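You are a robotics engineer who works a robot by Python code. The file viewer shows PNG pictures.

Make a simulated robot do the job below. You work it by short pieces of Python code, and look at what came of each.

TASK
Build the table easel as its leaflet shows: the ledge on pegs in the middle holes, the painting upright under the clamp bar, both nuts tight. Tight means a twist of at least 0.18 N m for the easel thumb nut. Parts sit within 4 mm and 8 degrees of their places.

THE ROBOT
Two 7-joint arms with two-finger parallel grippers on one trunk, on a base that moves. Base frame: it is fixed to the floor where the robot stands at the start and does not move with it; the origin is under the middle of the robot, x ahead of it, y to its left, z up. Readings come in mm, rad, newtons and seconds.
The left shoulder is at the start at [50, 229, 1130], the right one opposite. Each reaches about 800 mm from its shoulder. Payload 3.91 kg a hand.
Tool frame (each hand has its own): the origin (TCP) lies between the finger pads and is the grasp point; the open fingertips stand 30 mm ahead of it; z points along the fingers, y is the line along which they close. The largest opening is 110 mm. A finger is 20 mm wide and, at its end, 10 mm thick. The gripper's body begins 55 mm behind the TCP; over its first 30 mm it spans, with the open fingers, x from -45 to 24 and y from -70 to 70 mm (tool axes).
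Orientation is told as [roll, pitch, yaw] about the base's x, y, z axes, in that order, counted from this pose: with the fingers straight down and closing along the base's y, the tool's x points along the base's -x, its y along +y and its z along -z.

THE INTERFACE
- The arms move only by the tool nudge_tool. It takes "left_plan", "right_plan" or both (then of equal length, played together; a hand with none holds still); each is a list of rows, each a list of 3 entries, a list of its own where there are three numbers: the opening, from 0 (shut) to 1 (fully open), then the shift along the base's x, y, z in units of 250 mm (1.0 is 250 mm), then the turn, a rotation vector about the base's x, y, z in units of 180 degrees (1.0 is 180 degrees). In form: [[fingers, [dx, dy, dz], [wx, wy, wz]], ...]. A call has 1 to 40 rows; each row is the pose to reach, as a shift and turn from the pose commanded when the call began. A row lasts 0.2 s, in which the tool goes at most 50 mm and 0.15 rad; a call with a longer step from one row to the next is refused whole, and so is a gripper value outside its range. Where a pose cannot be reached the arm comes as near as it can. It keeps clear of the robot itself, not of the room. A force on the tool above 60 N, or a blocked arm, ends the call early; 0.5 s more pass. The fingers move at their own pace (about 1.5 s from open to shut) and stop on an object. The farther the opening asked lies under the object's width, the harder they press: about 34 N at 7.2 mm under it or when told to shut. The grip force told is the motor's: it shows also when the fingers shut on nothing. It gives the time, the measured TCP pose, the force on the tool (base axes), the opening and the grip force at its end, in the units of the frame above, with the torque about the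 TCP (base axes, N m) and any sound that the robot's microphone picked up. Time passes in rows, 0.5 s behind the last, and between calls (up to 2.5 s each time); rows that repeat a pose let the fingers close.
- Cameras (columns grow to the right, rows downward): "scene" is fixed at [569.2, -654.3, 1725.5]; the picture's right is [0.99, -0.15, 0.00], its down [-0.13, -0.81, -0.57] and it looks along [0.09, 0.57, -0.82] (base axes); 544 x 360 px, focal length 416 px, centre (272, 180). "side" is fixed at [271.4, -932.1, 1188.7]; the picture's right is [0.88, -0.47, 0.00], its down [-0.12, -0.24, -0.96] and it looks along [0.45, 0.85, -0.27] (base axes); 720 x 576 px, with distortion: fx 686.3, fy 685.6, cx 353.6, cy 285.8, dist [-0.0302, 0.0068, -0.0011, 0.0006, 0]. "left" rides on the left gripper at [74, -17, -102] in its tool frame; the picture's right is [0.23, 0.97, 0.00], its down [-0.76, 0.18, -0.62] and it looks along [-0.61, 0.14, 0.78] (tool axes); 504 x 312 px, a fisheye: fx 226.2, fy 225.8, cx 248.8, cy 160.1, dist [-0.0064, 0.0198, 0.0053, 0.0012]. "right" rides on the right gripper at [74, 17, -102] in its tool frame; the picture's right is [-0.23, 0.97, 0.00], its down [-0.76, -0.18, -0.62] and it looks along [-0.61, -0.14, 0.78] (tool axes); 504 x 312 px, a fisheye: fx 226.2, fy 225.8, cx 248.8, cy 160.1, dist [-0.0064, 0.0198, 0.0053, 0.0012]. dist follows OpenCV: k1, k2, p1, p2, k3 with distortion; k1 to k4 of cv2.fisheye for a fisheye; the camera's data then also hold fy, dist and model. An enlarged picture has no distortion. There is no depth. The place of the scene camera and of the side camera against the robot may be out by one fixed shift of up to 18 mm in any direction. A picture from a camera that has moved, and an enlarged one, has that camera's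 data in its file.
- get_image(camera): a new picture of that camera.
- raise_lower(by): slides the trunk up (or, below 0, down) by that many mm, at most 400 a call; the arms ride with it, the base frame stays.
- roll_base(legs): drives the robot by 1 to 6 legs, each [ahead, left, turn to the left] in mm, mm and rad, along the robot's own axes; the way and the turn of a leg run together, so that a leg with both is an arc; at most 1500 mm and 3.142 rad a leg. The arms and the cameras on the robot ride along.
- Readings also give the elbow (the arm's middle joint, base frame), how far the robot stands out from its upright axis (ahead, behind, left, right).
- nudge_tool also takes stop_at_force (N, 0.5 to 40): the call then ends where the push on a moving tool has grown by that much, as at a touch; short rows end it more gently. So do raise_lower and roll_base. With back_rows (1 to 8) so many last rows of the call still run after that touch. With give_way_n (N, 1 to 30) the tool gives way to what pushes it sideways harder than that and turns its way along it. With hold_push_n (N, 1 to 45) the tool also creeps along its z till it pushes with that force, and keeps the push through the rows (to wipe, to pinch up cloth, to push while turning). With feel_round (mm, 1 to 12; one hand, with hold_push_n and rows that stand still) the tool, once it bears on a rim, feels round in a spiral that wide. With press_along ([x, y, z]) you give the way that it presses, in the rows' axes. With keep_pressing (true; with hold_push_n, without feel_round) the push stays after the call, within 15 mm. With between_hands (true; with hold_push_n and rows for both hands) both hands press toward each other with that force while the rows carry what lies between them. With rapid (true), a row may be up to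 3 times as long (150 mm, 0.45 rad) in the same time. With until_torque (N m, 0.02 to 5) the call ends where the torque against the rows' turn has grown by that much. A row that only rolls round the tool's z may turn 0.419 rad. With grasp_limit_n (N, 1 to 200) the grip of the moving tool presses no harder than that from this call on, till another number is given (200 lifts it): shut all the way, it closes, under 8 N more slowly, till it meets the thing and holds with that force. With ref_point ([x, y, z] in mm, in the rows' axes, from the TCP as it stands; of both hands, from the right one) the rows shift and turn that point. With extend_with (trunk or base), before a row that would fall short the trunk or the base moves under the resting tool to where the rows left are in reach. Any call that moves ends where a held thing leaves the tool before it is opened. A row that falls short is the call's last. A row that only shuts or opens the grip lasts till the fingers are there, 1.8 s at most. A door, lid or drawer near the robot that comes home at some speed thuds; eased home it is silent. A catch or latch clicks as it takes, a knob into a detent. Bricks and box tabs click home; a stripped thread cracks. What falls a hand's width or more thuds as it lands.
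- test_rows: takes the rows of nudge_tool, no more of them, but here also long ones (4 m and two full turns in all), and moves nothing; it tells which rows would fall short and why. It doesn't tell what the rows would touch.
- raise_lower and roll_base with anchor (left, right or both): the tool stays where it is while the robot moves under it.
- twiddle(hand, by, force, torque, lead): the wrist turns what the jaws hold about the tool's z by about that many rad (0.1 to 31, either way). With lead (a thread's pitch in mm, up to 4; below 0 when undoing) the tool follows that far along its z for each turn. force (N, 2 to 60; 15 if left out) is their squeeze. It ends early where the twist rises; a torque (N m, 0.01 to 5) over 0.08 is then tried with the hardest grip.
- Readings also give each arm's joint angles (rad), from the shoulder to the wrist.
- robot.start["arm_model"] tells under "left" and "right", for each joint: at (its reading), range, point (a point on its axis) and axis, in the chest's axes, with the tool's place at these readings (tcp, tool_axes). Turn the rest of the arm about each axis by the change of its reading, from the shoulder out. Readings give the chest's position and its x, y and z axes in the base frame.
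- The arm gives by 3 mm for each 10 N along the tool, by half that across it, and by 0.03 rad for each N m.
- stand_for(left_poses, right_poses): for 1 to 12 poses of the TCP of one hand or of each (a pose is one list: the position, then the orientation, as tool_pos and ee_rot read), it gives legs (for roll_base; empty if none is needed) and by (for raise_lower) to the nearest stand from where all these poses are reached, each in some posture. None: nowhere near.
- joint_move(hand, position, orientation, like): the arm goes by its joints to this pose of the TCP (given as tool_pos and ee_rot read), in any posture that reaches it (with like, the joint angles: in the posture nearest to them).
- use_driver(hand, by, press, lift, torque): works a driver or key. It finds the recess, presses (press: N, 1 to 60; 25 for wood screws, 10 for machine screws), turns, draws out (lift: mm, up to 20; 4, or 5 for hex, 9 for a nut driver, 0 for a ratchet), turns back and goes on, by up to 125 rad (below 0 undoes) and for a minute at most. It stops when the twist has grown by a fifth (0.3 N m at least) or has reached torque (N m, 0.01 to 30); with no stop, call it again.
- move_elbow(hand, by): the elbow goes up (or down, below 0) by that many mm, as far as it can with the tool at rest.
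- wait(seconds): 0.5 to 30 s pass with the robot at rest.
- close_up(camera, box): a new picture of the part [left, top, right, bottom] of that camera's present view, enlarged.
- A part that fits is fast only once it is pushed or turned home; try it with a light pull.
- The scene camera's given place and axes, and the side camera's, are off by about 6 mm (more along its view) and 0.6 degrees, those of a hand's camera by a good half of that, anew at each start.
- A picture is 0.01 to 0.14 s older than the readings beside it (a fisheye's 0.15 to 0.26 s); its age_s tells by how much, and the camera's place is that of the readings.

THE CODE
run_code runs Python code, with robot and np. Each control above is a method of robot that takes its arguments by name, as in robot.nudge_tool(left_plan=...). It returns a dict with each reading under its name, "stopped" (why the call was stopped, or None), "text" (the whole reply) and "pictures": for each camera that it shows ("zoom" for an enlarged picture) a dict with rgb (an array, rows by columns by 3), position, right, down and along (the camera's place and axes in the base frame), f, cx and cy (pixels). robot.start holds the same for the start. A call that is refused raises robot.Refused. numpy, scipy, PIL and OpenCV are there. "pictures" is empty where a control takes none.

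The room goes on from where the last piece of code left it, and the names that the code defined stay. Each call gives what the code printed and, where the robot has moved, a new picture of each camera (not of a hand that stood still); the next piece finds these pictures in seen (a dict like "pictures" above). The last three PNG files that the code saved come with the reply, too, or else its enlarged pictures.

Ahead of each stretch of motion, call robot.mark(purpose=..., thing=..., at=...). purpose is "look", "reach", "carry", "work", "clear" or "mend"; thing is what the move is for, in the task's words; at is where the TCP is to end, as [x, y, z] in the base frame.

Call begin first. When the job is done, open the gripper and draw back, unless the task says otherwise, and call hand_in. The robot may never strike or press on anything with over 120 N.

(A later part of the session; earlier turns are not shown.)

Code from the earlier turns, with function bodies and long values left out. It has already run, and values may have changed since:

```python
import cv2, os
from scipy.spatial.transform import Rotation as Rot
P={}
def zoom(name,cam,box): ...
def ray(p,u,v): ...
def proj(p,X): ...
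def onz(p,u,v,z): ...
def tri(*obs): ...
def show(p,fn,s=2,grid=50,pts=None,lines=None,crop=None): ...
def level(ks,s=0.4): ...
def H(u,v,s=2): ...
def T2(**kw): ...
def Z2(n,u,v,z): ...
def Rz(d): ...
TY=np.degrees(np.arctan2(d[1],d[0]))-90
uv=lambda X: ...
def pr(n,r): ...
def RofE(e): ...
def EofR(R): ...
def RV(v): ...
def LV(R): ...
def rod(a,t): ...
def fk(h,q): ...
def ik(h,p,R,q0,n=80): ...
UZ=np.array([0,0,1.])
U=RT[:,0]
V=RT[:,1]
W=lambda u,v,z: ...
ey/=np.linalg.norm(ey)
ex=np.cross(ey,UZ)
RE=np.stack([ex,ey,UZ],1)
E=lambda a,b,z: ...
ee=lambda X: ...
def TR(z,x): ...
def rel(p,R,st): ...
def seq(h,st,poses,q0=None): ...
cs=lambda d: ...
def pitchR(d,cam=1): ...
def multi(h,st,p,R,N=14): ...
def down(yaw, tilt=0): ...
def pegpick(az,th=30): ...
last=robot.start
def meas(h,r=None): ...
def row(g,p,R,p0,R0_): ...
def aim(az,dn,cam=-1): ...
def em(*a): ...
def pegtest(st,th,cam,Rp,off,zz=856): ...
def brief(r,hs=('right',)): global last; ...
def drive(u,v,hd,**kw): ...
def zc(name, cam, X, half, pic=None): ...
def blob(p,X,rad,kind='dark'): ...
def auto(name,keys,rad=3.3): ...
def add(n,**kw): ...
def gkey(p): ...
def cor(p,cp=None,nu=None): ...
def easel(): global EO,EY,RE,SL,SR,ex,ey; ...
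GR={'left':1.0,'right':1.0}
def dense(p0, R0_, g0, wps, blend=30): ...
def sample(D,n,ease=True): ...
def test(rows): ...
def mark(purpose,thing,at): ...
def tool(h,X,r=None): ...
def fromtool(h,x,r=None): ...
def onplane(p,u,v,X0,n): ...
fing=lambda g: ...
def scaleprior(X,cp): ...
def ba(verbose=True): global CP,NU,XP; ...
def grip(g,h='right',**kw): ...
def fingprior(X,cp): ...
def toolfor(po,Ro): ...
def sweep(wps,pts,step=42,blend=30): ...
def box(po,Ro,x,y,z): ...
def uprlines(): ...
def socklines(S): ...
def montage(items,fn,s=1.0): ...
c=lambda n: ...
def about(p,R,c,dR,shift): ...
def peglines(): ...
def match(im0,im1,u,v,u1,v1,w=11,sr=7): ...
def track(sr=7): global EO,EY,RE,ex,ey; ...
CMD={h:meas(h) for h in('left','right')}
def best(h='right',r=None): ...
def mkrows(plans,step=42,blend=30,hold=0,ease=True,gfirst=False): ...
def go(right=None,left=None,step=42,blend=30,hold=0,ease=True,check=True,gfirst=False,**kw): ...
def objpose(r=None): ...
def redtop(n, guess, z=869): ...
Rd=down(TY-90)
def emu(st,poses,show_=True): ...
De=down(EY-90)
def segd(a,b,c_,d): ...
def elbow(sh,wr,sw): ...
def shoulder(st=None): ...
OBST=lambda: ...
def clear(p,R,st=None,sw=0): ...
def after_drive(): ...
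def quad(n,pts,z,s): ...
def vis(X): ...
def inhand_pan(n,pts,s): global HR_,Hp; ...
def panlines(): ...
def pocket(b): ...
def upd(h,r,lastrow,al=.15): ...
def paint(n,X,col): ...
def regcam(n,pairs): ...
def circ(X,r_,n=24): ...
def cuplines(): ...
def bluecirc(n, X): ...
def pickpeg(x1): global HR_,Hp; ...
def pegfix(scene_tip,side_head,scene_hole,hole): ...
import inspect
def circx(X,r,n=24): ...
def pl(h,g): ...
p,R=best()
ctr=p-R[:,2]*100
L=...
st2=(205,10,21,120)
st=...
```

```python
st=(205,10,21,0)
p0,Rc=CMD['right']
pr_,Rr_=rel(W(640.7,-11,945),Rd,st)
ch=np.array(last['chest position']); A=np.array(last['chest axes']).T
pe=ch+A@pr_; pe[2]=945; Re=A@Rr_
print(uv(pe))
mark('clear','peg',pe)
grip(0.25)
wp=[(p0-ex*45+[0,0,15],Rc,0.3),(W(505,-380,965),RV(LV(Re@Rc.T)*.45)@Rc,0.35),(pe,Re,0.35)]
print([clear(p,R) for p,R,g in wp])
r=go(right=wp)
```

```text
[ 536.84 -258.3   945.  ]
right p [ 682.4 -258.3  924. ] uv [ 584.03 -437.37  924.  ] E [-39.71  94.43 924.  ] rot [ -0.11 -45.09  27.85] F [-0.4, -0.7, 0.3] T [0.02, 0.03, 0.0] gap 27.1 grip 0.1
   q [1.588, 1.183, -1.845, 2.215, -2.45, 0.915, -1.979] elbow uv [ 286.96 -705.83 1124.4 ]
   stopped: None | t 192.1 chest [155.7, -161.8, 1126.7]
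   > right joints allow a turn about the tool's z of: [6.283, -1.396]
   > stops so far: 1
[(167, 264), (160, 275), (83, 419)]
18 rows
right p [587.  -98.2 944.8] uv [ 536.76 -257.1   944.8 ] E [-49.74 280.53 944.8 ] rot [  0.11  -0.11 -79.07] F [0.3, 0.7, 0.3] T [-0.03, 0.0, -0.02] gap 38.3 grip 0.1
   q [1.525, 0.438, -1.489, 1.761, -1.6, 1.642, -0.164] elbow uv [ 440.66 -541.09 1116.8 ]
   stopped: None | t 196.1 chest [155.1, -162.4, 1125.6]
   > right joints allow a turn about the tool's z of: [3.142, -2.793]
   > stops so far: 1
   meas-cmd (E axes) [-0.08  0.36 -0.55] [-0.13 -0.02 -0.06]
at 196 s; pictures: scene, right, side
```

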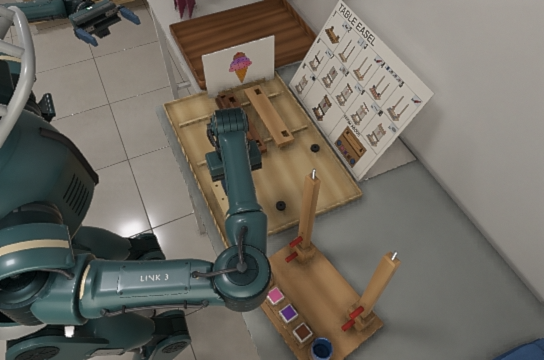

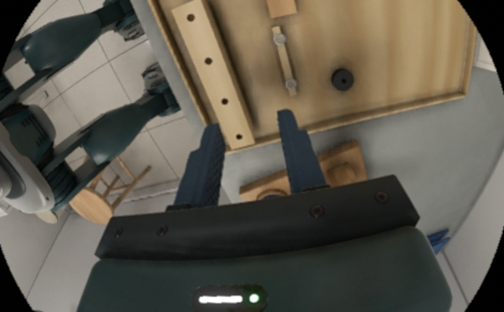

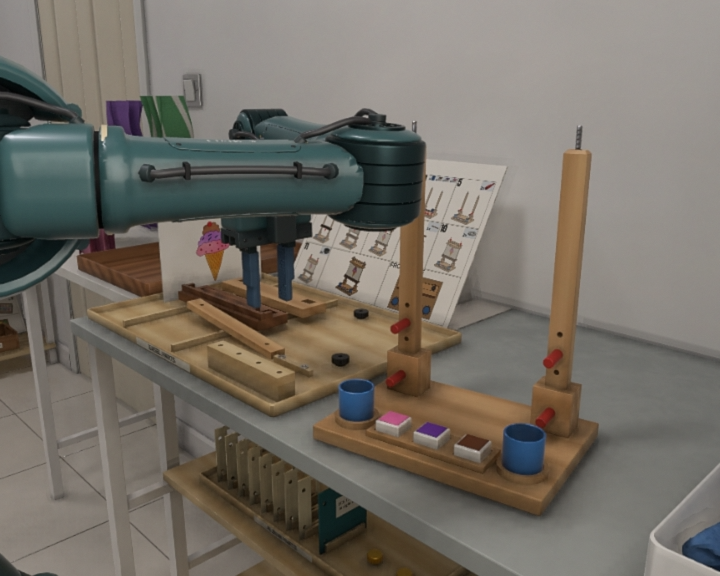

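```python
mark('reach','ledge',W(640.7,-11,865))
drive(205,10,21); after_drive()
x,y,th_=last['robot x, y, heading']; print(uv([x,y,0]),np.degrees(th_))
zc('r12','right',W(640,-11,838),70)
zc('s12','side',W(640,-11,880),90); zc('c12','scene',W(640,-11,880),140)
def ledgelines(po,Ro):
    # origin: midpoint between the holes on the underside; x to the back, y to the left
    L=box(po,Ro,(-46,15.9),(-121.8,121.8),(0,16))
    L+=[[po+Ro@[x,y,26.8] for x,y in((-37.8,-121.8),(-37.8,121.8),(-32.1,121.8),(-32.1,-121.8),(-37.8,-121.8))]]
    L+=[[po+Ro@[x,y,23.7] for x,y in((-15.7,-79.7),(-15.7,79.7),(-8,79.7),(-8,-79.7),(-15.7,-79.7))]]
    for s_ in (-95,95): L+=[[po+Ro@[x,s_+y,16] for x,y in((-8.5,-12.3),(-8.5,12.3),(8.5,12.3),(8.5,-12.3),(-8.5,-12.3))]]
    return L
LO=W(663.6,9.95,817.8); RT_=np.stack([U,V,UZ],1)
show(c('r12'),'a.png',1.6,lines=ledgelines(LO,RT_),grid=0); show(c('s12'),'b.png',1.4,lines=ledgelines(LO,RT_)+fing(38),grid=0); show(c('c12'),'c.png',2,lines=ledgelines(LO,RT_),grid=0)
```

```text
right p [619.1 169.8 945.7] uv [641.91  -8.5  945.7 ] E [103.27 502.88 945.7 ] rot [  0.23  -0.11 -73.45] F [-0.8, 0.1, 0.8] T [0.02, 0.01, -0.01] gap 38.3 grip 0.0
   q [1.527, 0.438, -1.491, 1.763, -1.602, 1.641, -0.166] elbow uv [ 574.72 -298.34 1116.1 ]
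left p [ 325.1  543.8 1100.4] uv [ 463.12  432.35 1100.4 ] E [  16.86  970.69 1100.4 ] rot [-179.68   82.22  -47.9 ] F [0.0, -0.6, 0.7] T [0.03, -0.02, -0.03] gap 110.0 grip 0.0
   q [1.545, 2.0, -1.724, 1.881, 0.136, 1.361, -1.778] elbow uv [  97.92  524.72 1123.  ]
   stopped: None | t 198.6 chest [194.8, 68.6, 1127.3]
   > stops so far: 1
[207.02  10.83   0.  ] 21.48591731740587
at 199 s; pictures: scene, right, left, side, a.png, b.png, c.png
```

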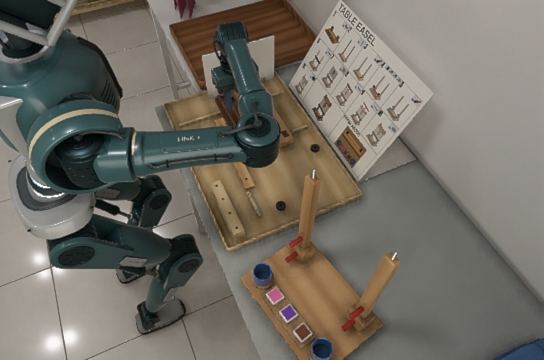

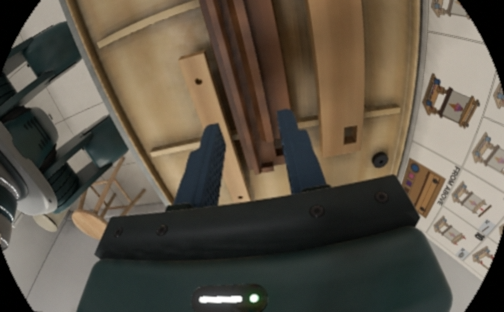

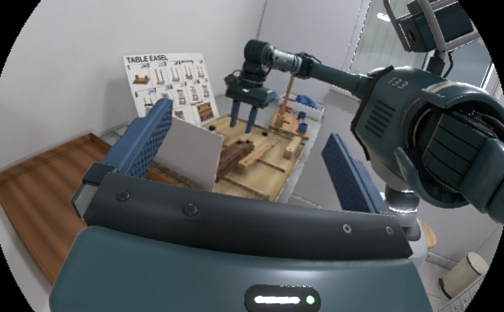

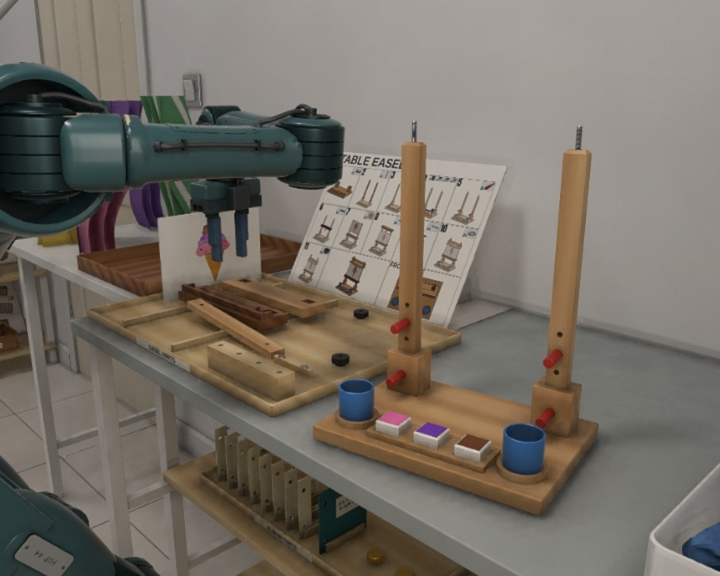

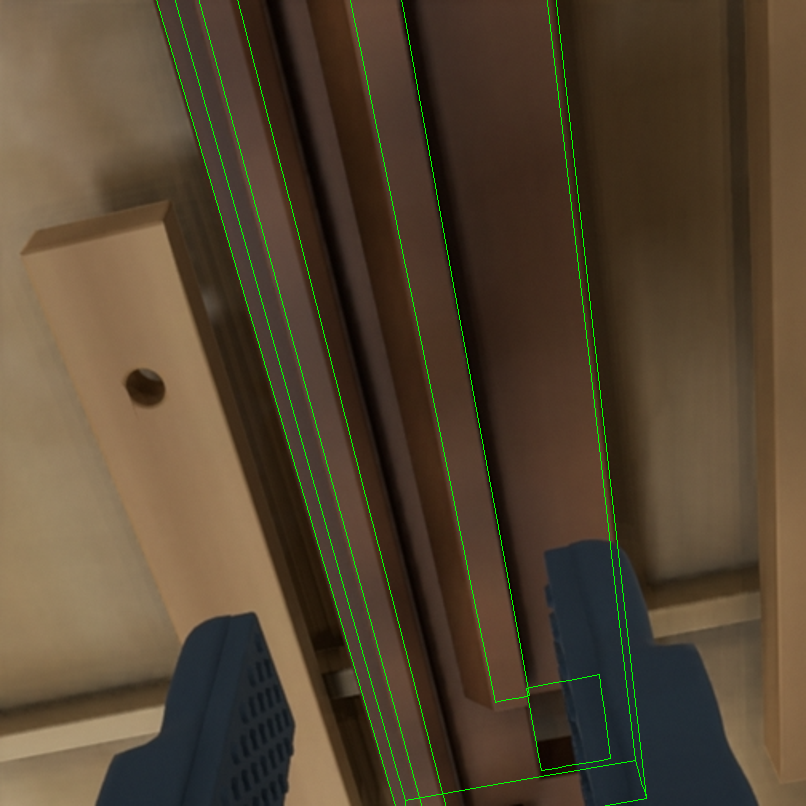

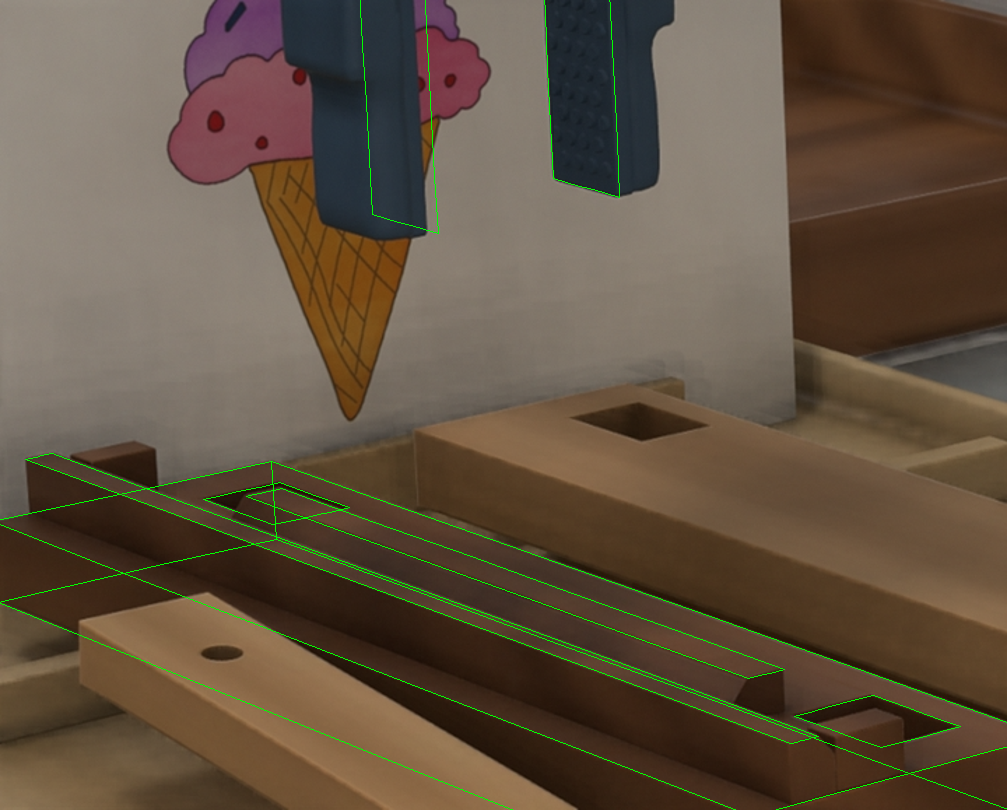

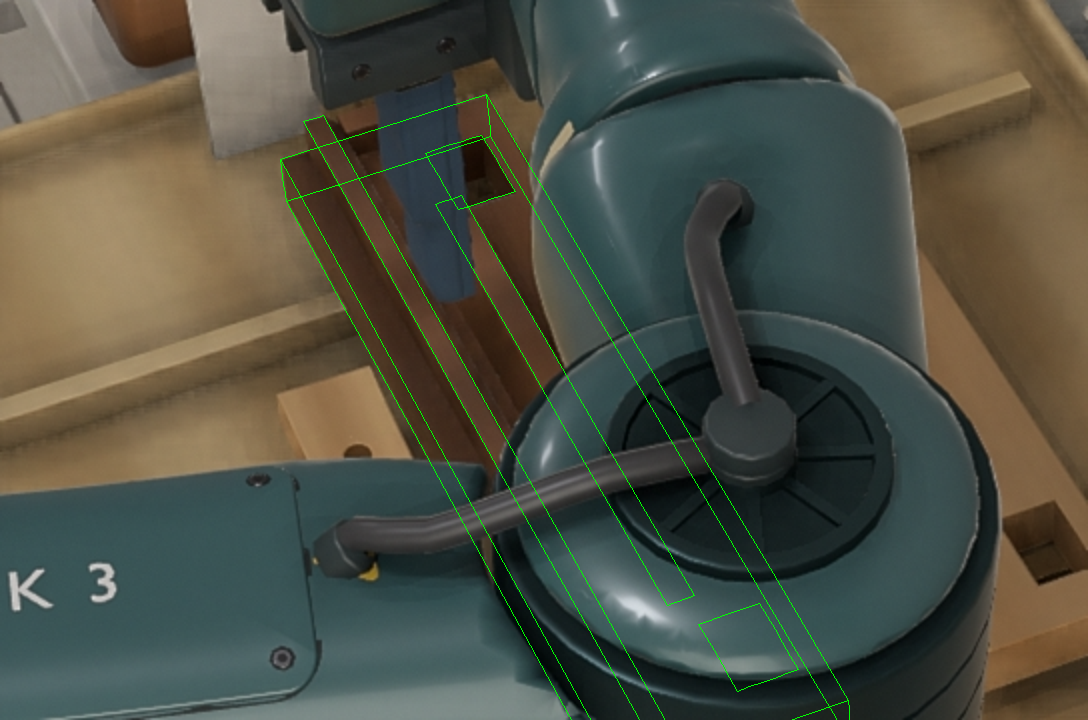

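```python
pg=W(641.0,-11,865.2)
r=go(right=[(pg+[0,0,25],Rd,0.35),(pg,Rd,0.35)],step=22,blend=10,hold=1)
zc('s13','side',W(640,-11,845),45); zc('r13','right',W(640,-11,840),40)
show(c('s13'),'a.png',1.4,lines=fing(38),grid=0); show(c('r13'),'b.png',1.4,lines=ledgelines(LO,RT_),grid=0)
```

```text
7 rows
right p [617.6 168.2 865.3] uv [640.02  -9.62 865.3 ] E [101.2  502.16 865.3 ] rot [  0.11  -0.11 -74.08] F [0.1, 0.7, 0.1] T [-0.01, 0.0, 0.01] gap 38.3 grip 0.2
   q [1.395, 0.443, -1.581, 1.749, -1.745, 1.517, -0.168] elbow uv [ 569.28 -300.93 1073.9 ]
   stopped: None | t 200.2 chest [195.1, 68.5, 1126.5]
   > right joints allow a turn about the tool's z of: [3.316, -2.793]
   > stops so far: 1
   meas-cmd (E axes) [-0.29  1.45  0.3 ] [-0.14 -0.09 -0.11]
at 200 s; pictures: scene, right, side, a.png, b.png
```

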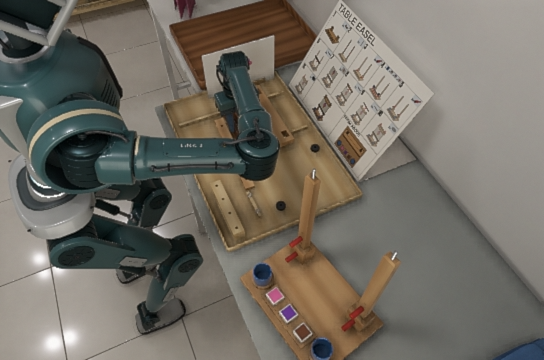

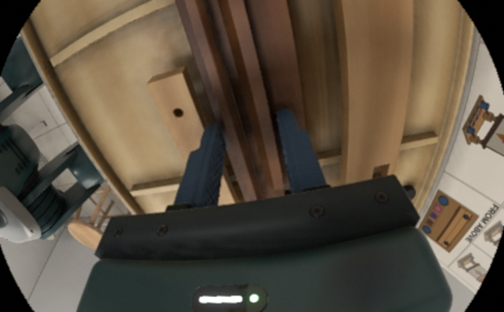

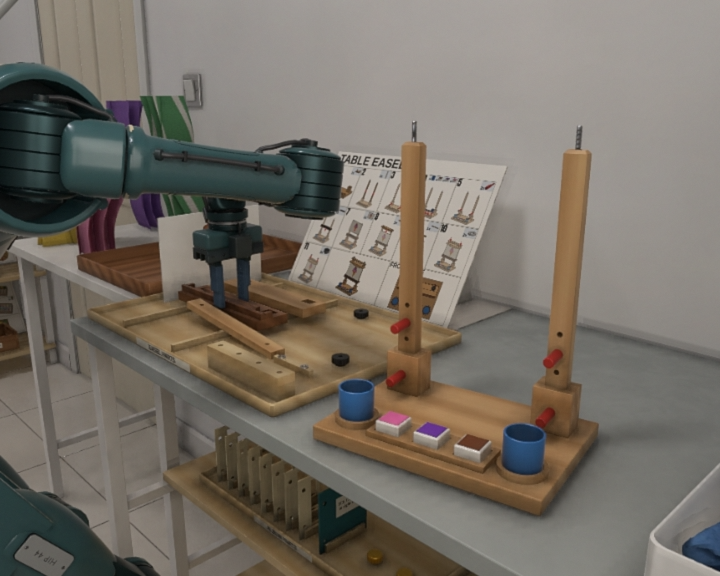

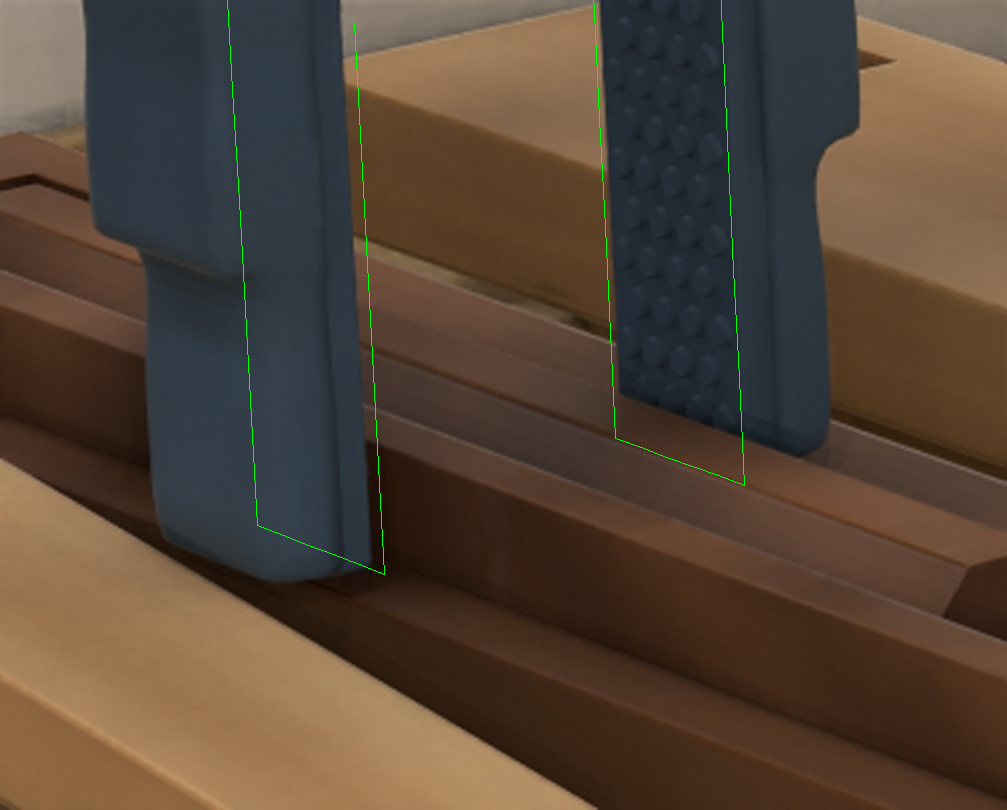

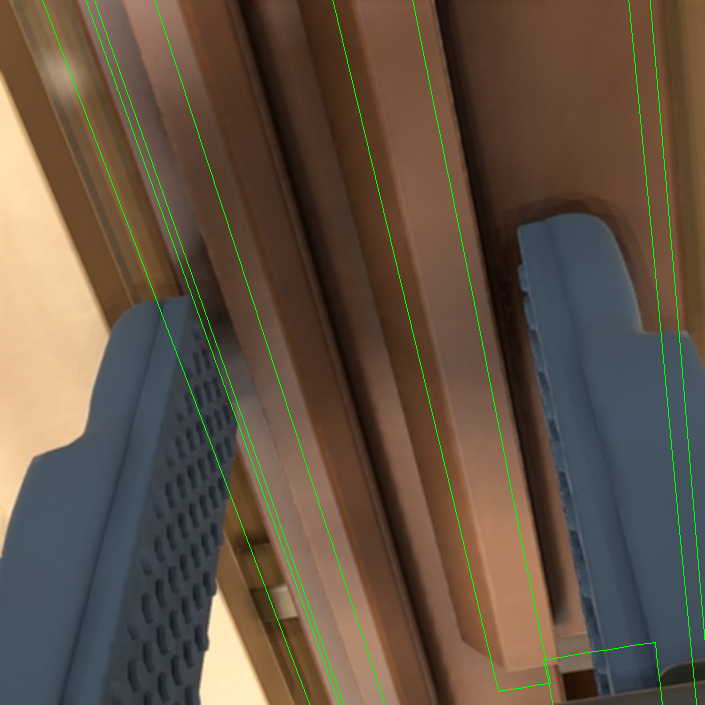

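```python
grip(0,grasp_limit_n=200)
p,R=best(); Hp=R.T@(LO-p); Hp[1]=22.9; HR_=R.T@RT_; print(Hp)
mark('carry','ledge',E(-23,-21,964))
p0,Rc=CMD['right']
r=go(right=[(p0+[0,0,30],Rc,0)],step=15,ease=False,stop_at_force=8) if False else None
brief(robot.raise_lower(by=100)); after_drive()
po,Ro=objpose(); print(uv(po))
zc('s14','side',po+[0,0,10],140); zc('c14','scene',po,190); zc('r14','right',po-U*15+V*-20+[0,0,20],90)
L=ledgelines(po,Ro)
show(c('s14'),'a.png',1.5,lines=L,grid=0); show(c('c14'),'b.png',2,lines=L,grid=0); show(c('r14'),'c.png',1.5,lines=L,grid=0)
```

```text
right p [617.6 168.1 865.2] uv [639.99  -9.72 865.2 ] E [101.16 502.07 865.2 ] rot [  0.11  -0.11 -74.08] F [-0.2, -0.4, 1.1] T [0.04, -0.07, -0.01] gap 29.5 grip 33.3
   q [1.395, 0.443, -1.581, 1.749, -1.745, 1.517, -0.168] elbow uv [ 569.28 -300.93 1073.9 ]
   stopped: None | t 200.7 chest [195.1, 68.5, 1126.5]
   > right joints allow a turn about the tool's z of: [3.316, -2.793]
   > stops so far: 1
[19.79 22.9  47.66]
right p [618.  168.  963.9] uv [640.35  -9.93 963.9 ] E [101.46 501.8  963.9 ] rot [  0.06  -0.23 -73.97] F [0.4, 0.0, -2.0] T [-0.02, -0.01, -0.01] gap 29.6 grip 34.0
   q [1.403, 0.445, -1.592, 1.749, -1.738, 1.51, -0.168] elbow uv [ 571.37 -300.18 1179.5 ]
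   stopped: None | t 202.5 chest [194.6, 69.5, 1225.6]
   > stops so far: 1
[663.44   9.76 916.35]
at 202 s; pictures: scene, right, left, side, a.png, b.png, c.png
```

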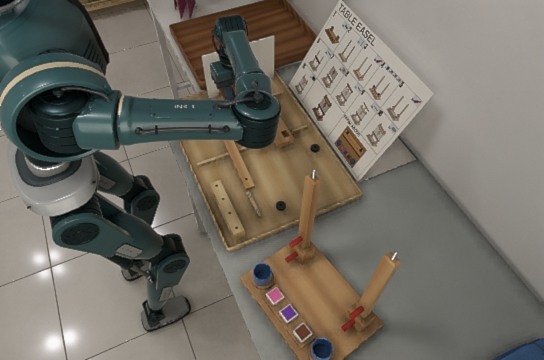

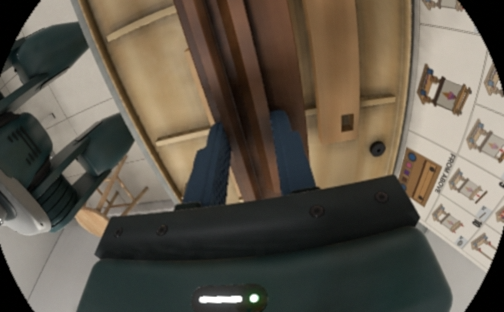

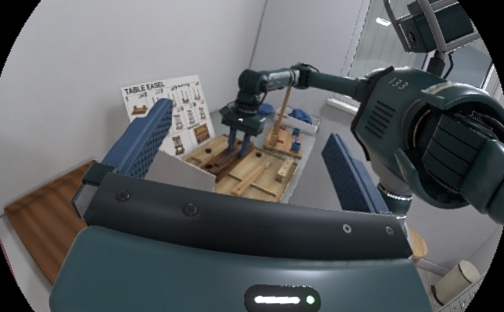

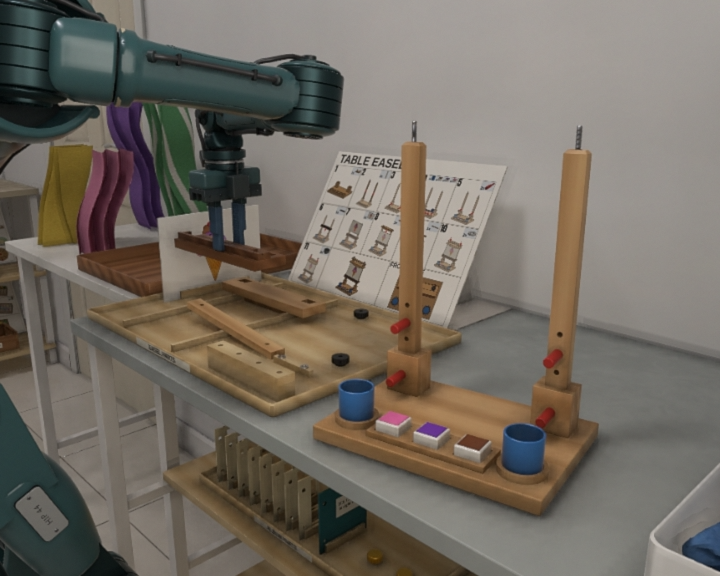

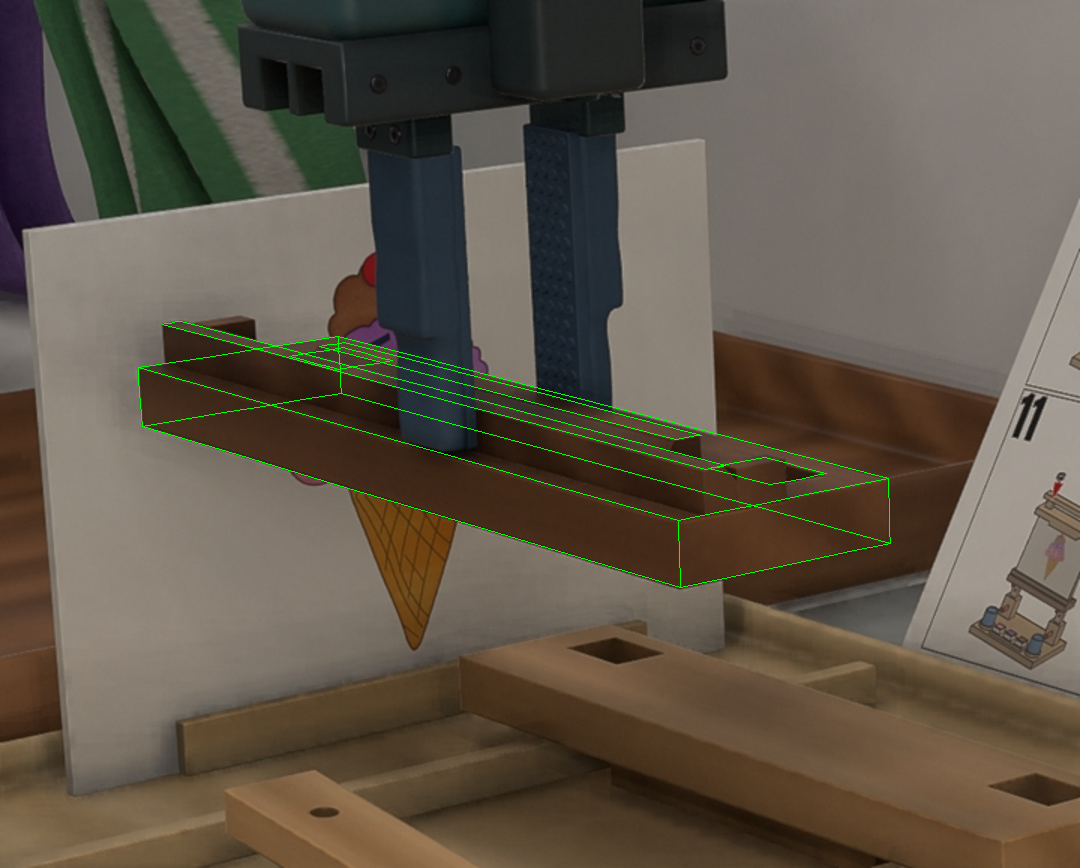

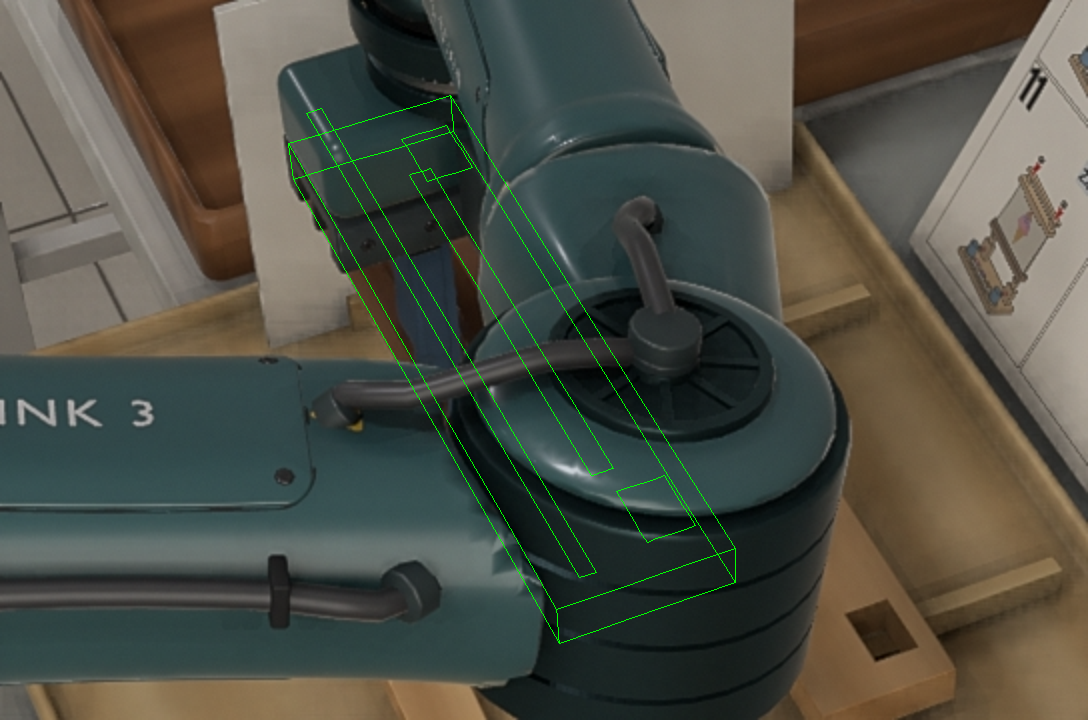

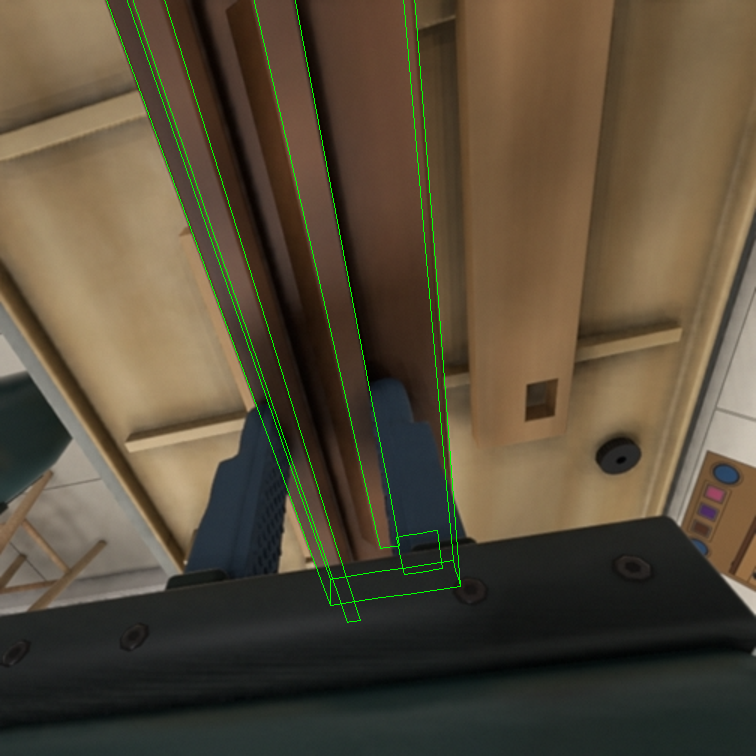

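```python
for k,s_ in (('L',95),('R',-95)):
    zc('su'+k,'side',E(0,s_,1135),35); zc('cu'+k,'scene',E(0,s_,1135),45)
def toplines(X): return box(X,RE,(-7.4,7.4),(-11.9,11.9),(-30,-3))+[[X,X+[0,0,24]]]
for k,s_ in (('L',95),('R',-95)):
    show(c('su'+k),f's{k}.png',1.0,lines=toplines(E(0,s_,1129))); show(c('cu'+k),f'c{k}.png',1.3,lines=toplines(E(0,s_,1129)))
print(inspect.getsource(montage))
montage(['sL.png','sR.png'],'a.png'); montage(['cL.png','cR.png'],'b.png')
```

```text
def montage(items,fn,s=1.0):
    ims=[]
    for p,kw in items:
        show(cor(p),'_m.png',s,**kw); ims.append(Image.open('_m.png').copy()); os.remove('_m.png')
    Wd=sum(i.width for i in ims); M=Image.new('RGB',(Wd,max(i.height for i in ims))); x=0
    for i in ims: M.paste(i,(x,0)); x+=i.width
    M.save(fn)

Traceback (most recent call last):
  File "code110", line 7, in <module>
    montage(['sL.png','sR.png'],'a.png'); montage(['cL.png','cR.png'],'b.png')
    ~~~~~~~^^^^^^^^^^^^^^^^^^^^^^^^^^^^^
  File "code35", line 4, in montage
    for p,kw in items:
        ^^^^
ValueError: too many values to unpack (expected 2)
at 202 s; pictures: cL.png, sR.png, cR.png
```

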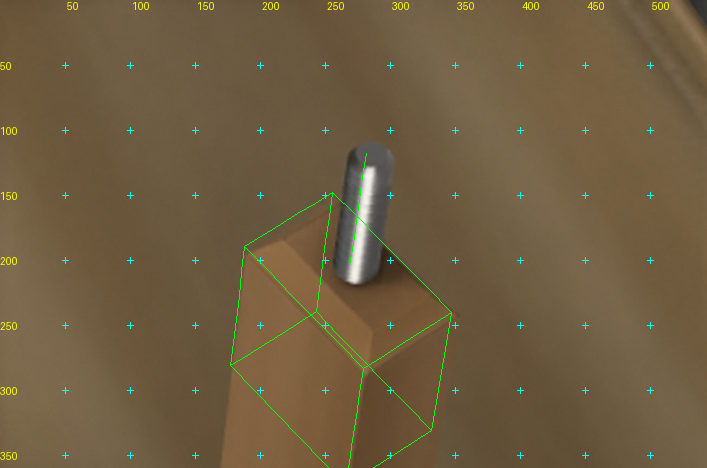

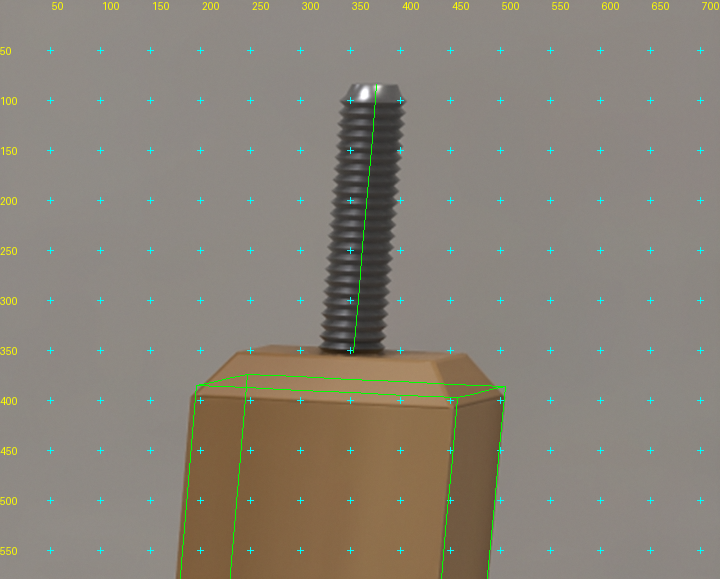

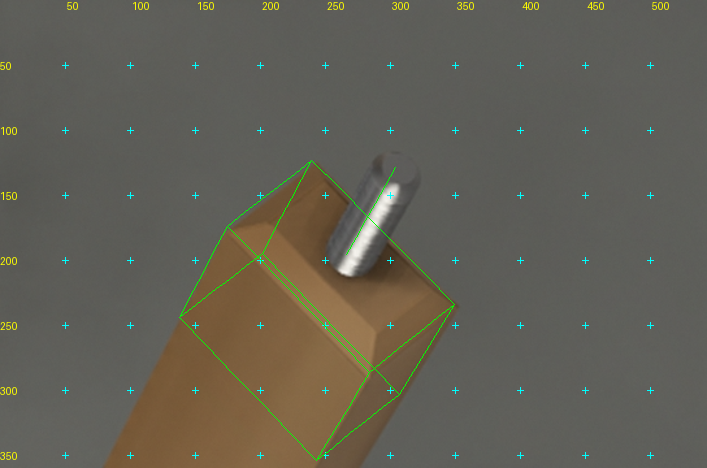

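```python
for f in ('sR.png','cL.png','cR.png','sL.png'):
    if os.path.exists(f): os.remove(f)
show(c('suL'),'a.png',1.0,lines=toplines(E(0,95,1129)))
pt,Rt=toolfor(E(0,0,1133),RE); print(ee(pt))
p0,Rc=CMD['right']
hi=toolfor(E(0,0,1172),RE)[0]
wp=[(W(625,-90,1130),Rc,0),(W(610,-230,1222),RV(LV(Rt@Rc.T)*.5)@Rc,0),(hi,Rt,0),(pt,Rt,0)]
D=dense(p0,Rc,0,wp,30); S,_=sample(D,20,True)
for x in S:
    R=Rot.from_quat(x[3:7]).as_matrix(); po=x[:3]+R@Hp; Ro=R@HR_
    print(ee(po+Ro@[0,-122,0]),clear(x[:3],R))
```

```text
[ -23.04  -19.64 1180.65]
[100.1  388.54 934.99] (63, 414)
[ 93.79 373.32 968.47] (58, 400)
[  87.47  358.1  1001.94] (59, 390)
[  81.16  342.89 1035.41] (66, 384)
[  74.75  326.75 1068.37] (78, 380)
[  67.75  302.57 1095.22] (91, 376)
[  60.6   273.06 1115.8 ] (108, 372)
[  53.44  243.47 1136.18] (130, 372)
[  46.28  213.94 1156.57] (155, 376)
[  39.61  181.41 1171.55] (181, 382)
[  34.48  145.08 1174.09] (193, 388)
[  29.76  108.43 1173.8 ] (195, 397)
[  25.04   71.79 1173.51] (194, 409)
[  20.32   35.17 1173.23] (193, 424)
[  15.59   -1.43 1172.94] (193, 442)
[  10.87  -38.02 1172.66] (196, 462)
[   6.14  -74.6  1172.37] (202, 484)
[   1.51 -110.34 1167.49] (206, 506)
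[   0.   -122.   1146.06] (190, 507)
[  -0. -122. 1133.] (178, 503)
at 202 s; pictures: a.png
```

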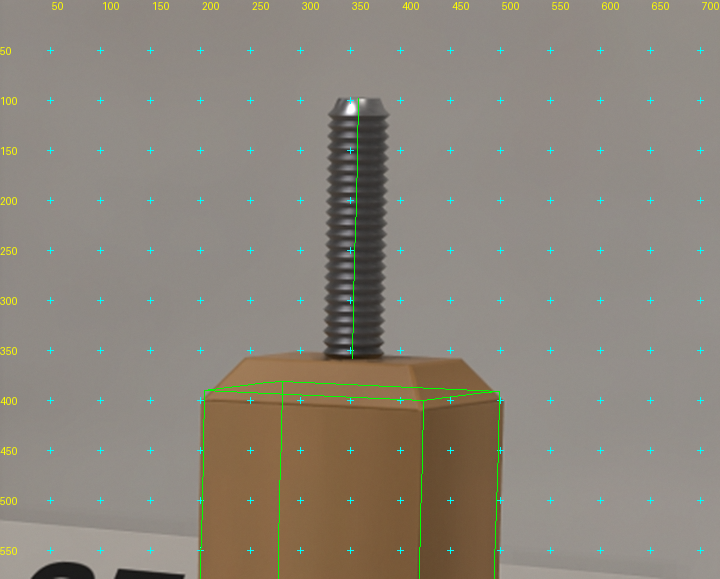

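```python
def go2(parts,hold=0,**kw):
    p0,Rc=CMD['right']; p,R,g=p0,Rc,GR['right']; rows=[]
    for wps,step,blend,ease in parts:
        D=dense(p,R,g,wps,blend); L=sample(D,4)[1]; n=max(1,int(np.ceil(L/step)))
        if ease and n>=3: n=int(np.ceil(L/step+1.4))
        S,_=sample(D,n,ease)
        rows+=[row(np.clip(x[7],0,1),x[:3],Rot.from_quat(x[3:7]).as_matrix(),p0,Rc) for x in S]
        p,R,g=D[-1,:3],Rot.from_quat(D[-1,3:7]).as_matrix(),D[-1,7]
    rows+=[rows[-1]]*hold; assert len(rows)<=40,len(rows)
    t=test({'right_plan':rows})
    if not t.startswith('every row'): print('NOT MOVED',t); return None
    r=robot.nudge_tool(right_plan=rows,**kw); print(len(rows),'rows'); brief(r); GR['right']=rows[-1][0]; upd('right',r,rows[-1]); return r
pt,Rt=toolfor(E(0.5,-0.7,1135),RE); hi=toolfor(E(0.5,-0.7,1170),RE)[0]
r=go2([([(W(615,-90,1130),Rc,0),(W(605,-230,1225),RV(LV(Rt@Rc.T)*.5)@Rc,0),(hi,Rt,0)],42,50,True),([(pt,Rt,0)],10,1,False)],hold=2)
po,Ro=objpose(); print(ee(po))
zc('sR','side',E(-10,-95,1135),50); zc('sL','side',E(-10,95,1135),50); zc('cR','scene',E(-10,-95,1135),55); zc('cL','scene',E(-10,95,1135),70); zc('lL','left',E(0,95,1135),120)
L=ledgelines(po,Ro)
montage([(P['sL'],dict(lines=L,grid=0)),(P['sR'],dict(lines=L,grid=0))],'a.png',1.0)
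montage([(P['cL'],dict(lines=L,grid=0)),(P['cR'],dict(lines=L,grid=0))],'b.png',1.3)
```

```text
24 rows
right p [ 751.3 -351.7 1184.9] uv [ 624.34 -546.21 1184.9 ] E [ -22.13  -20.3  1184.9 ] rot [ -0.06   0.29 -62.22] F [-0.5, 0.6, -1.5] T [-0.08, 0.0, 0.02] gap 29.6 grip 33.9
   q [2.487, 1.445, -2.126, 1.328, -1.552, 1.943, -1.827] elbow uv [ 345.76 -511.41 1266.4 ]
   stopped: None | t 207.3 chest [194.0, 67.6, 1227.1]
   > right joints allow a turn about the tool's z of: [4.712, -1.047]
   > stops so far: 1
   meas-cmd (E axes) [-0.24 -0.57  1.58] [0.41 0.18 0.16]
[   0.06   -0.87 1136.65]
at 207 s; pictures: scene, right, side, a.png, b.png
```

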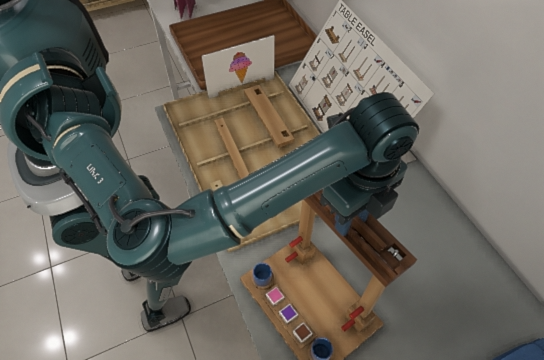

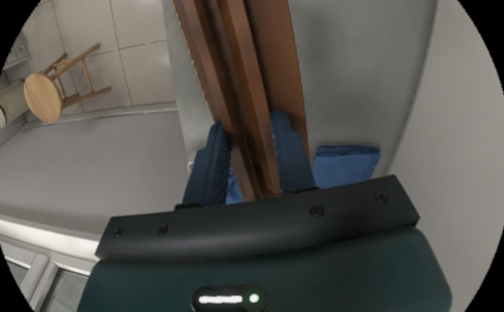

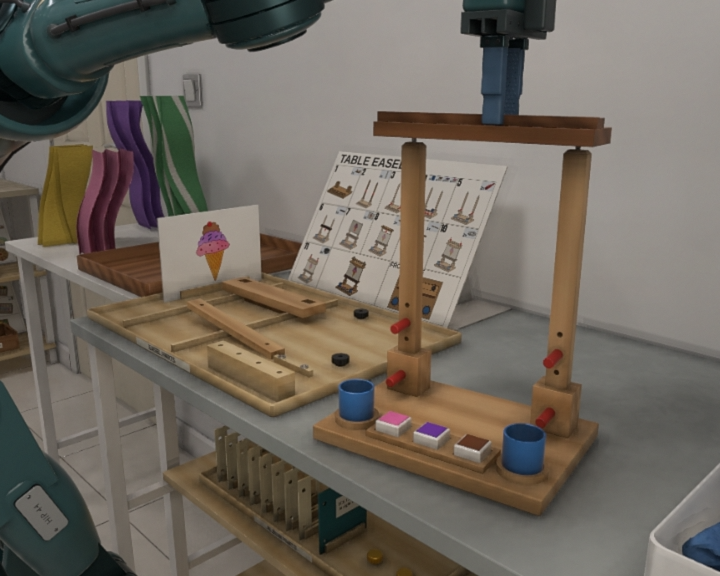

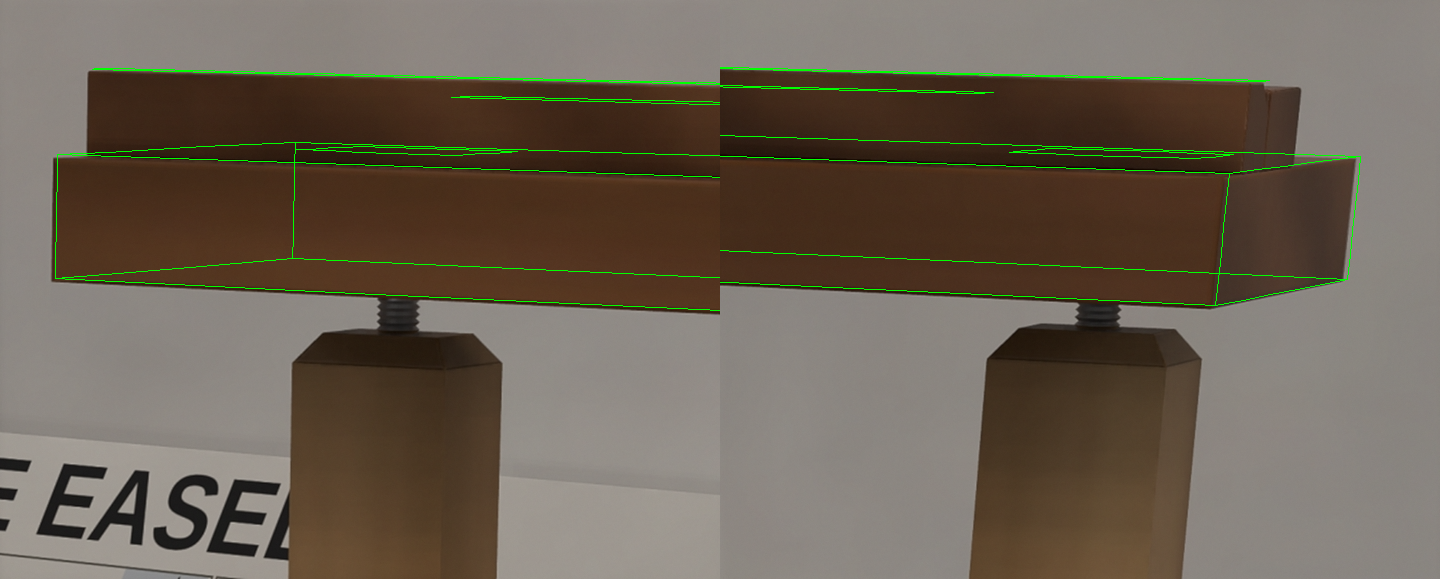

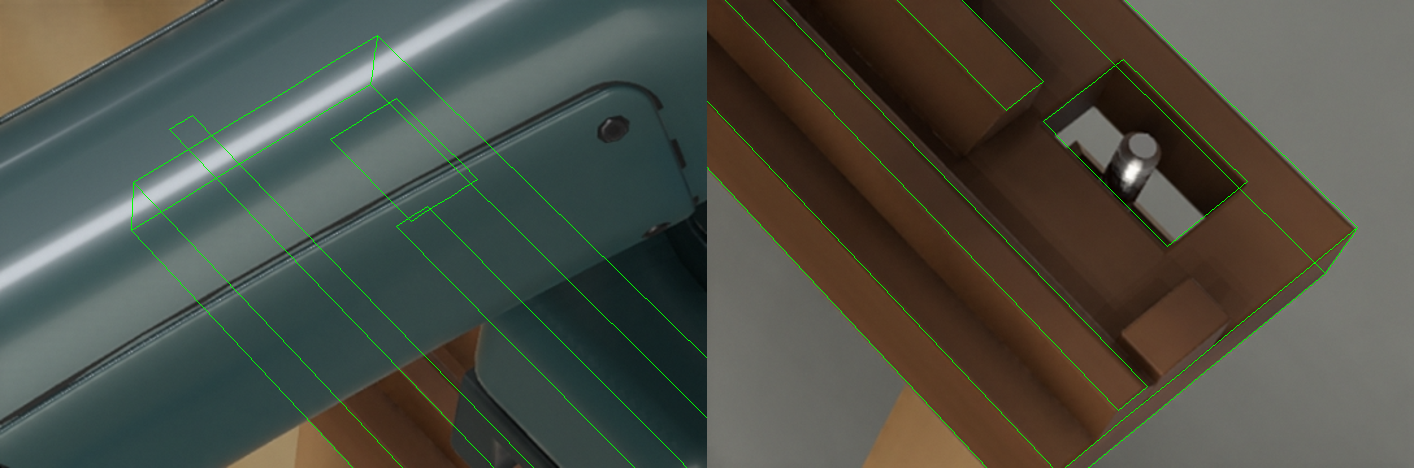

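```python
p0,Rc=CMD['right']
p1=p0+ex*(-0.5)+ey*(-0.1)
r=go2([([(p1-[0,0,5],Rc,0),(p1-[0,0,17],Rc,0)],3,1,False),([(p1-[0,0,105],Rc,0)],8,1,False)],stop_at_force=6)
po,Ro=objpose(); print(ee(po))
zc('sR','side',po-ex*10-ey*95,50); zc('sL','side',po-ex*10+ey*95,50); zc('cR','scene',po-ex*10-ey*95,55); zc('sW','side',E(0,0,1090),190)
L=ledgelines(po,Ro)
montage([(P['sL'],dict(lines=L,grid=0)),(P['sR'],dict(lines=L,grid=0))],'a.png',1.0)
montage([(P['sW'],dict(grid=0)),(P['cR'],dict(lines=L,grid=0))],'b.png',1.2)
```

```text
18 rows
right p [ 752.  -353.1 1079.4] uv [ 624.62 -547.75 1079.4 ] E [ -22.16  -21.86 1079.4 ] rot [ -0.06   0.29 -62.22] F [-0.4, 1.0, -1.3] T [-0.04, -0.01, -0.03] gap 29.6 grip 33.8
   q [2.304, 1.56, -2.178, 1.442, -1.576, 1.698, -1.806] elbow uv [ 327.03 -520.06 1233.9 ]
   stopped: None | t 212.5 chest [194.1, 67.6, 1227.0]
   > right joints allow a turn about the tool's z of: [4.712, -1.047]
   > stops so far: 1
   meas-cmd (E axes) [ 0.05 -1.17  1.35] [0.33 0.14 0.2 ]
[  -0.2    -1.64 1031.66]
at 212 s; pictures: scene, right, side, a.png, b.png
```

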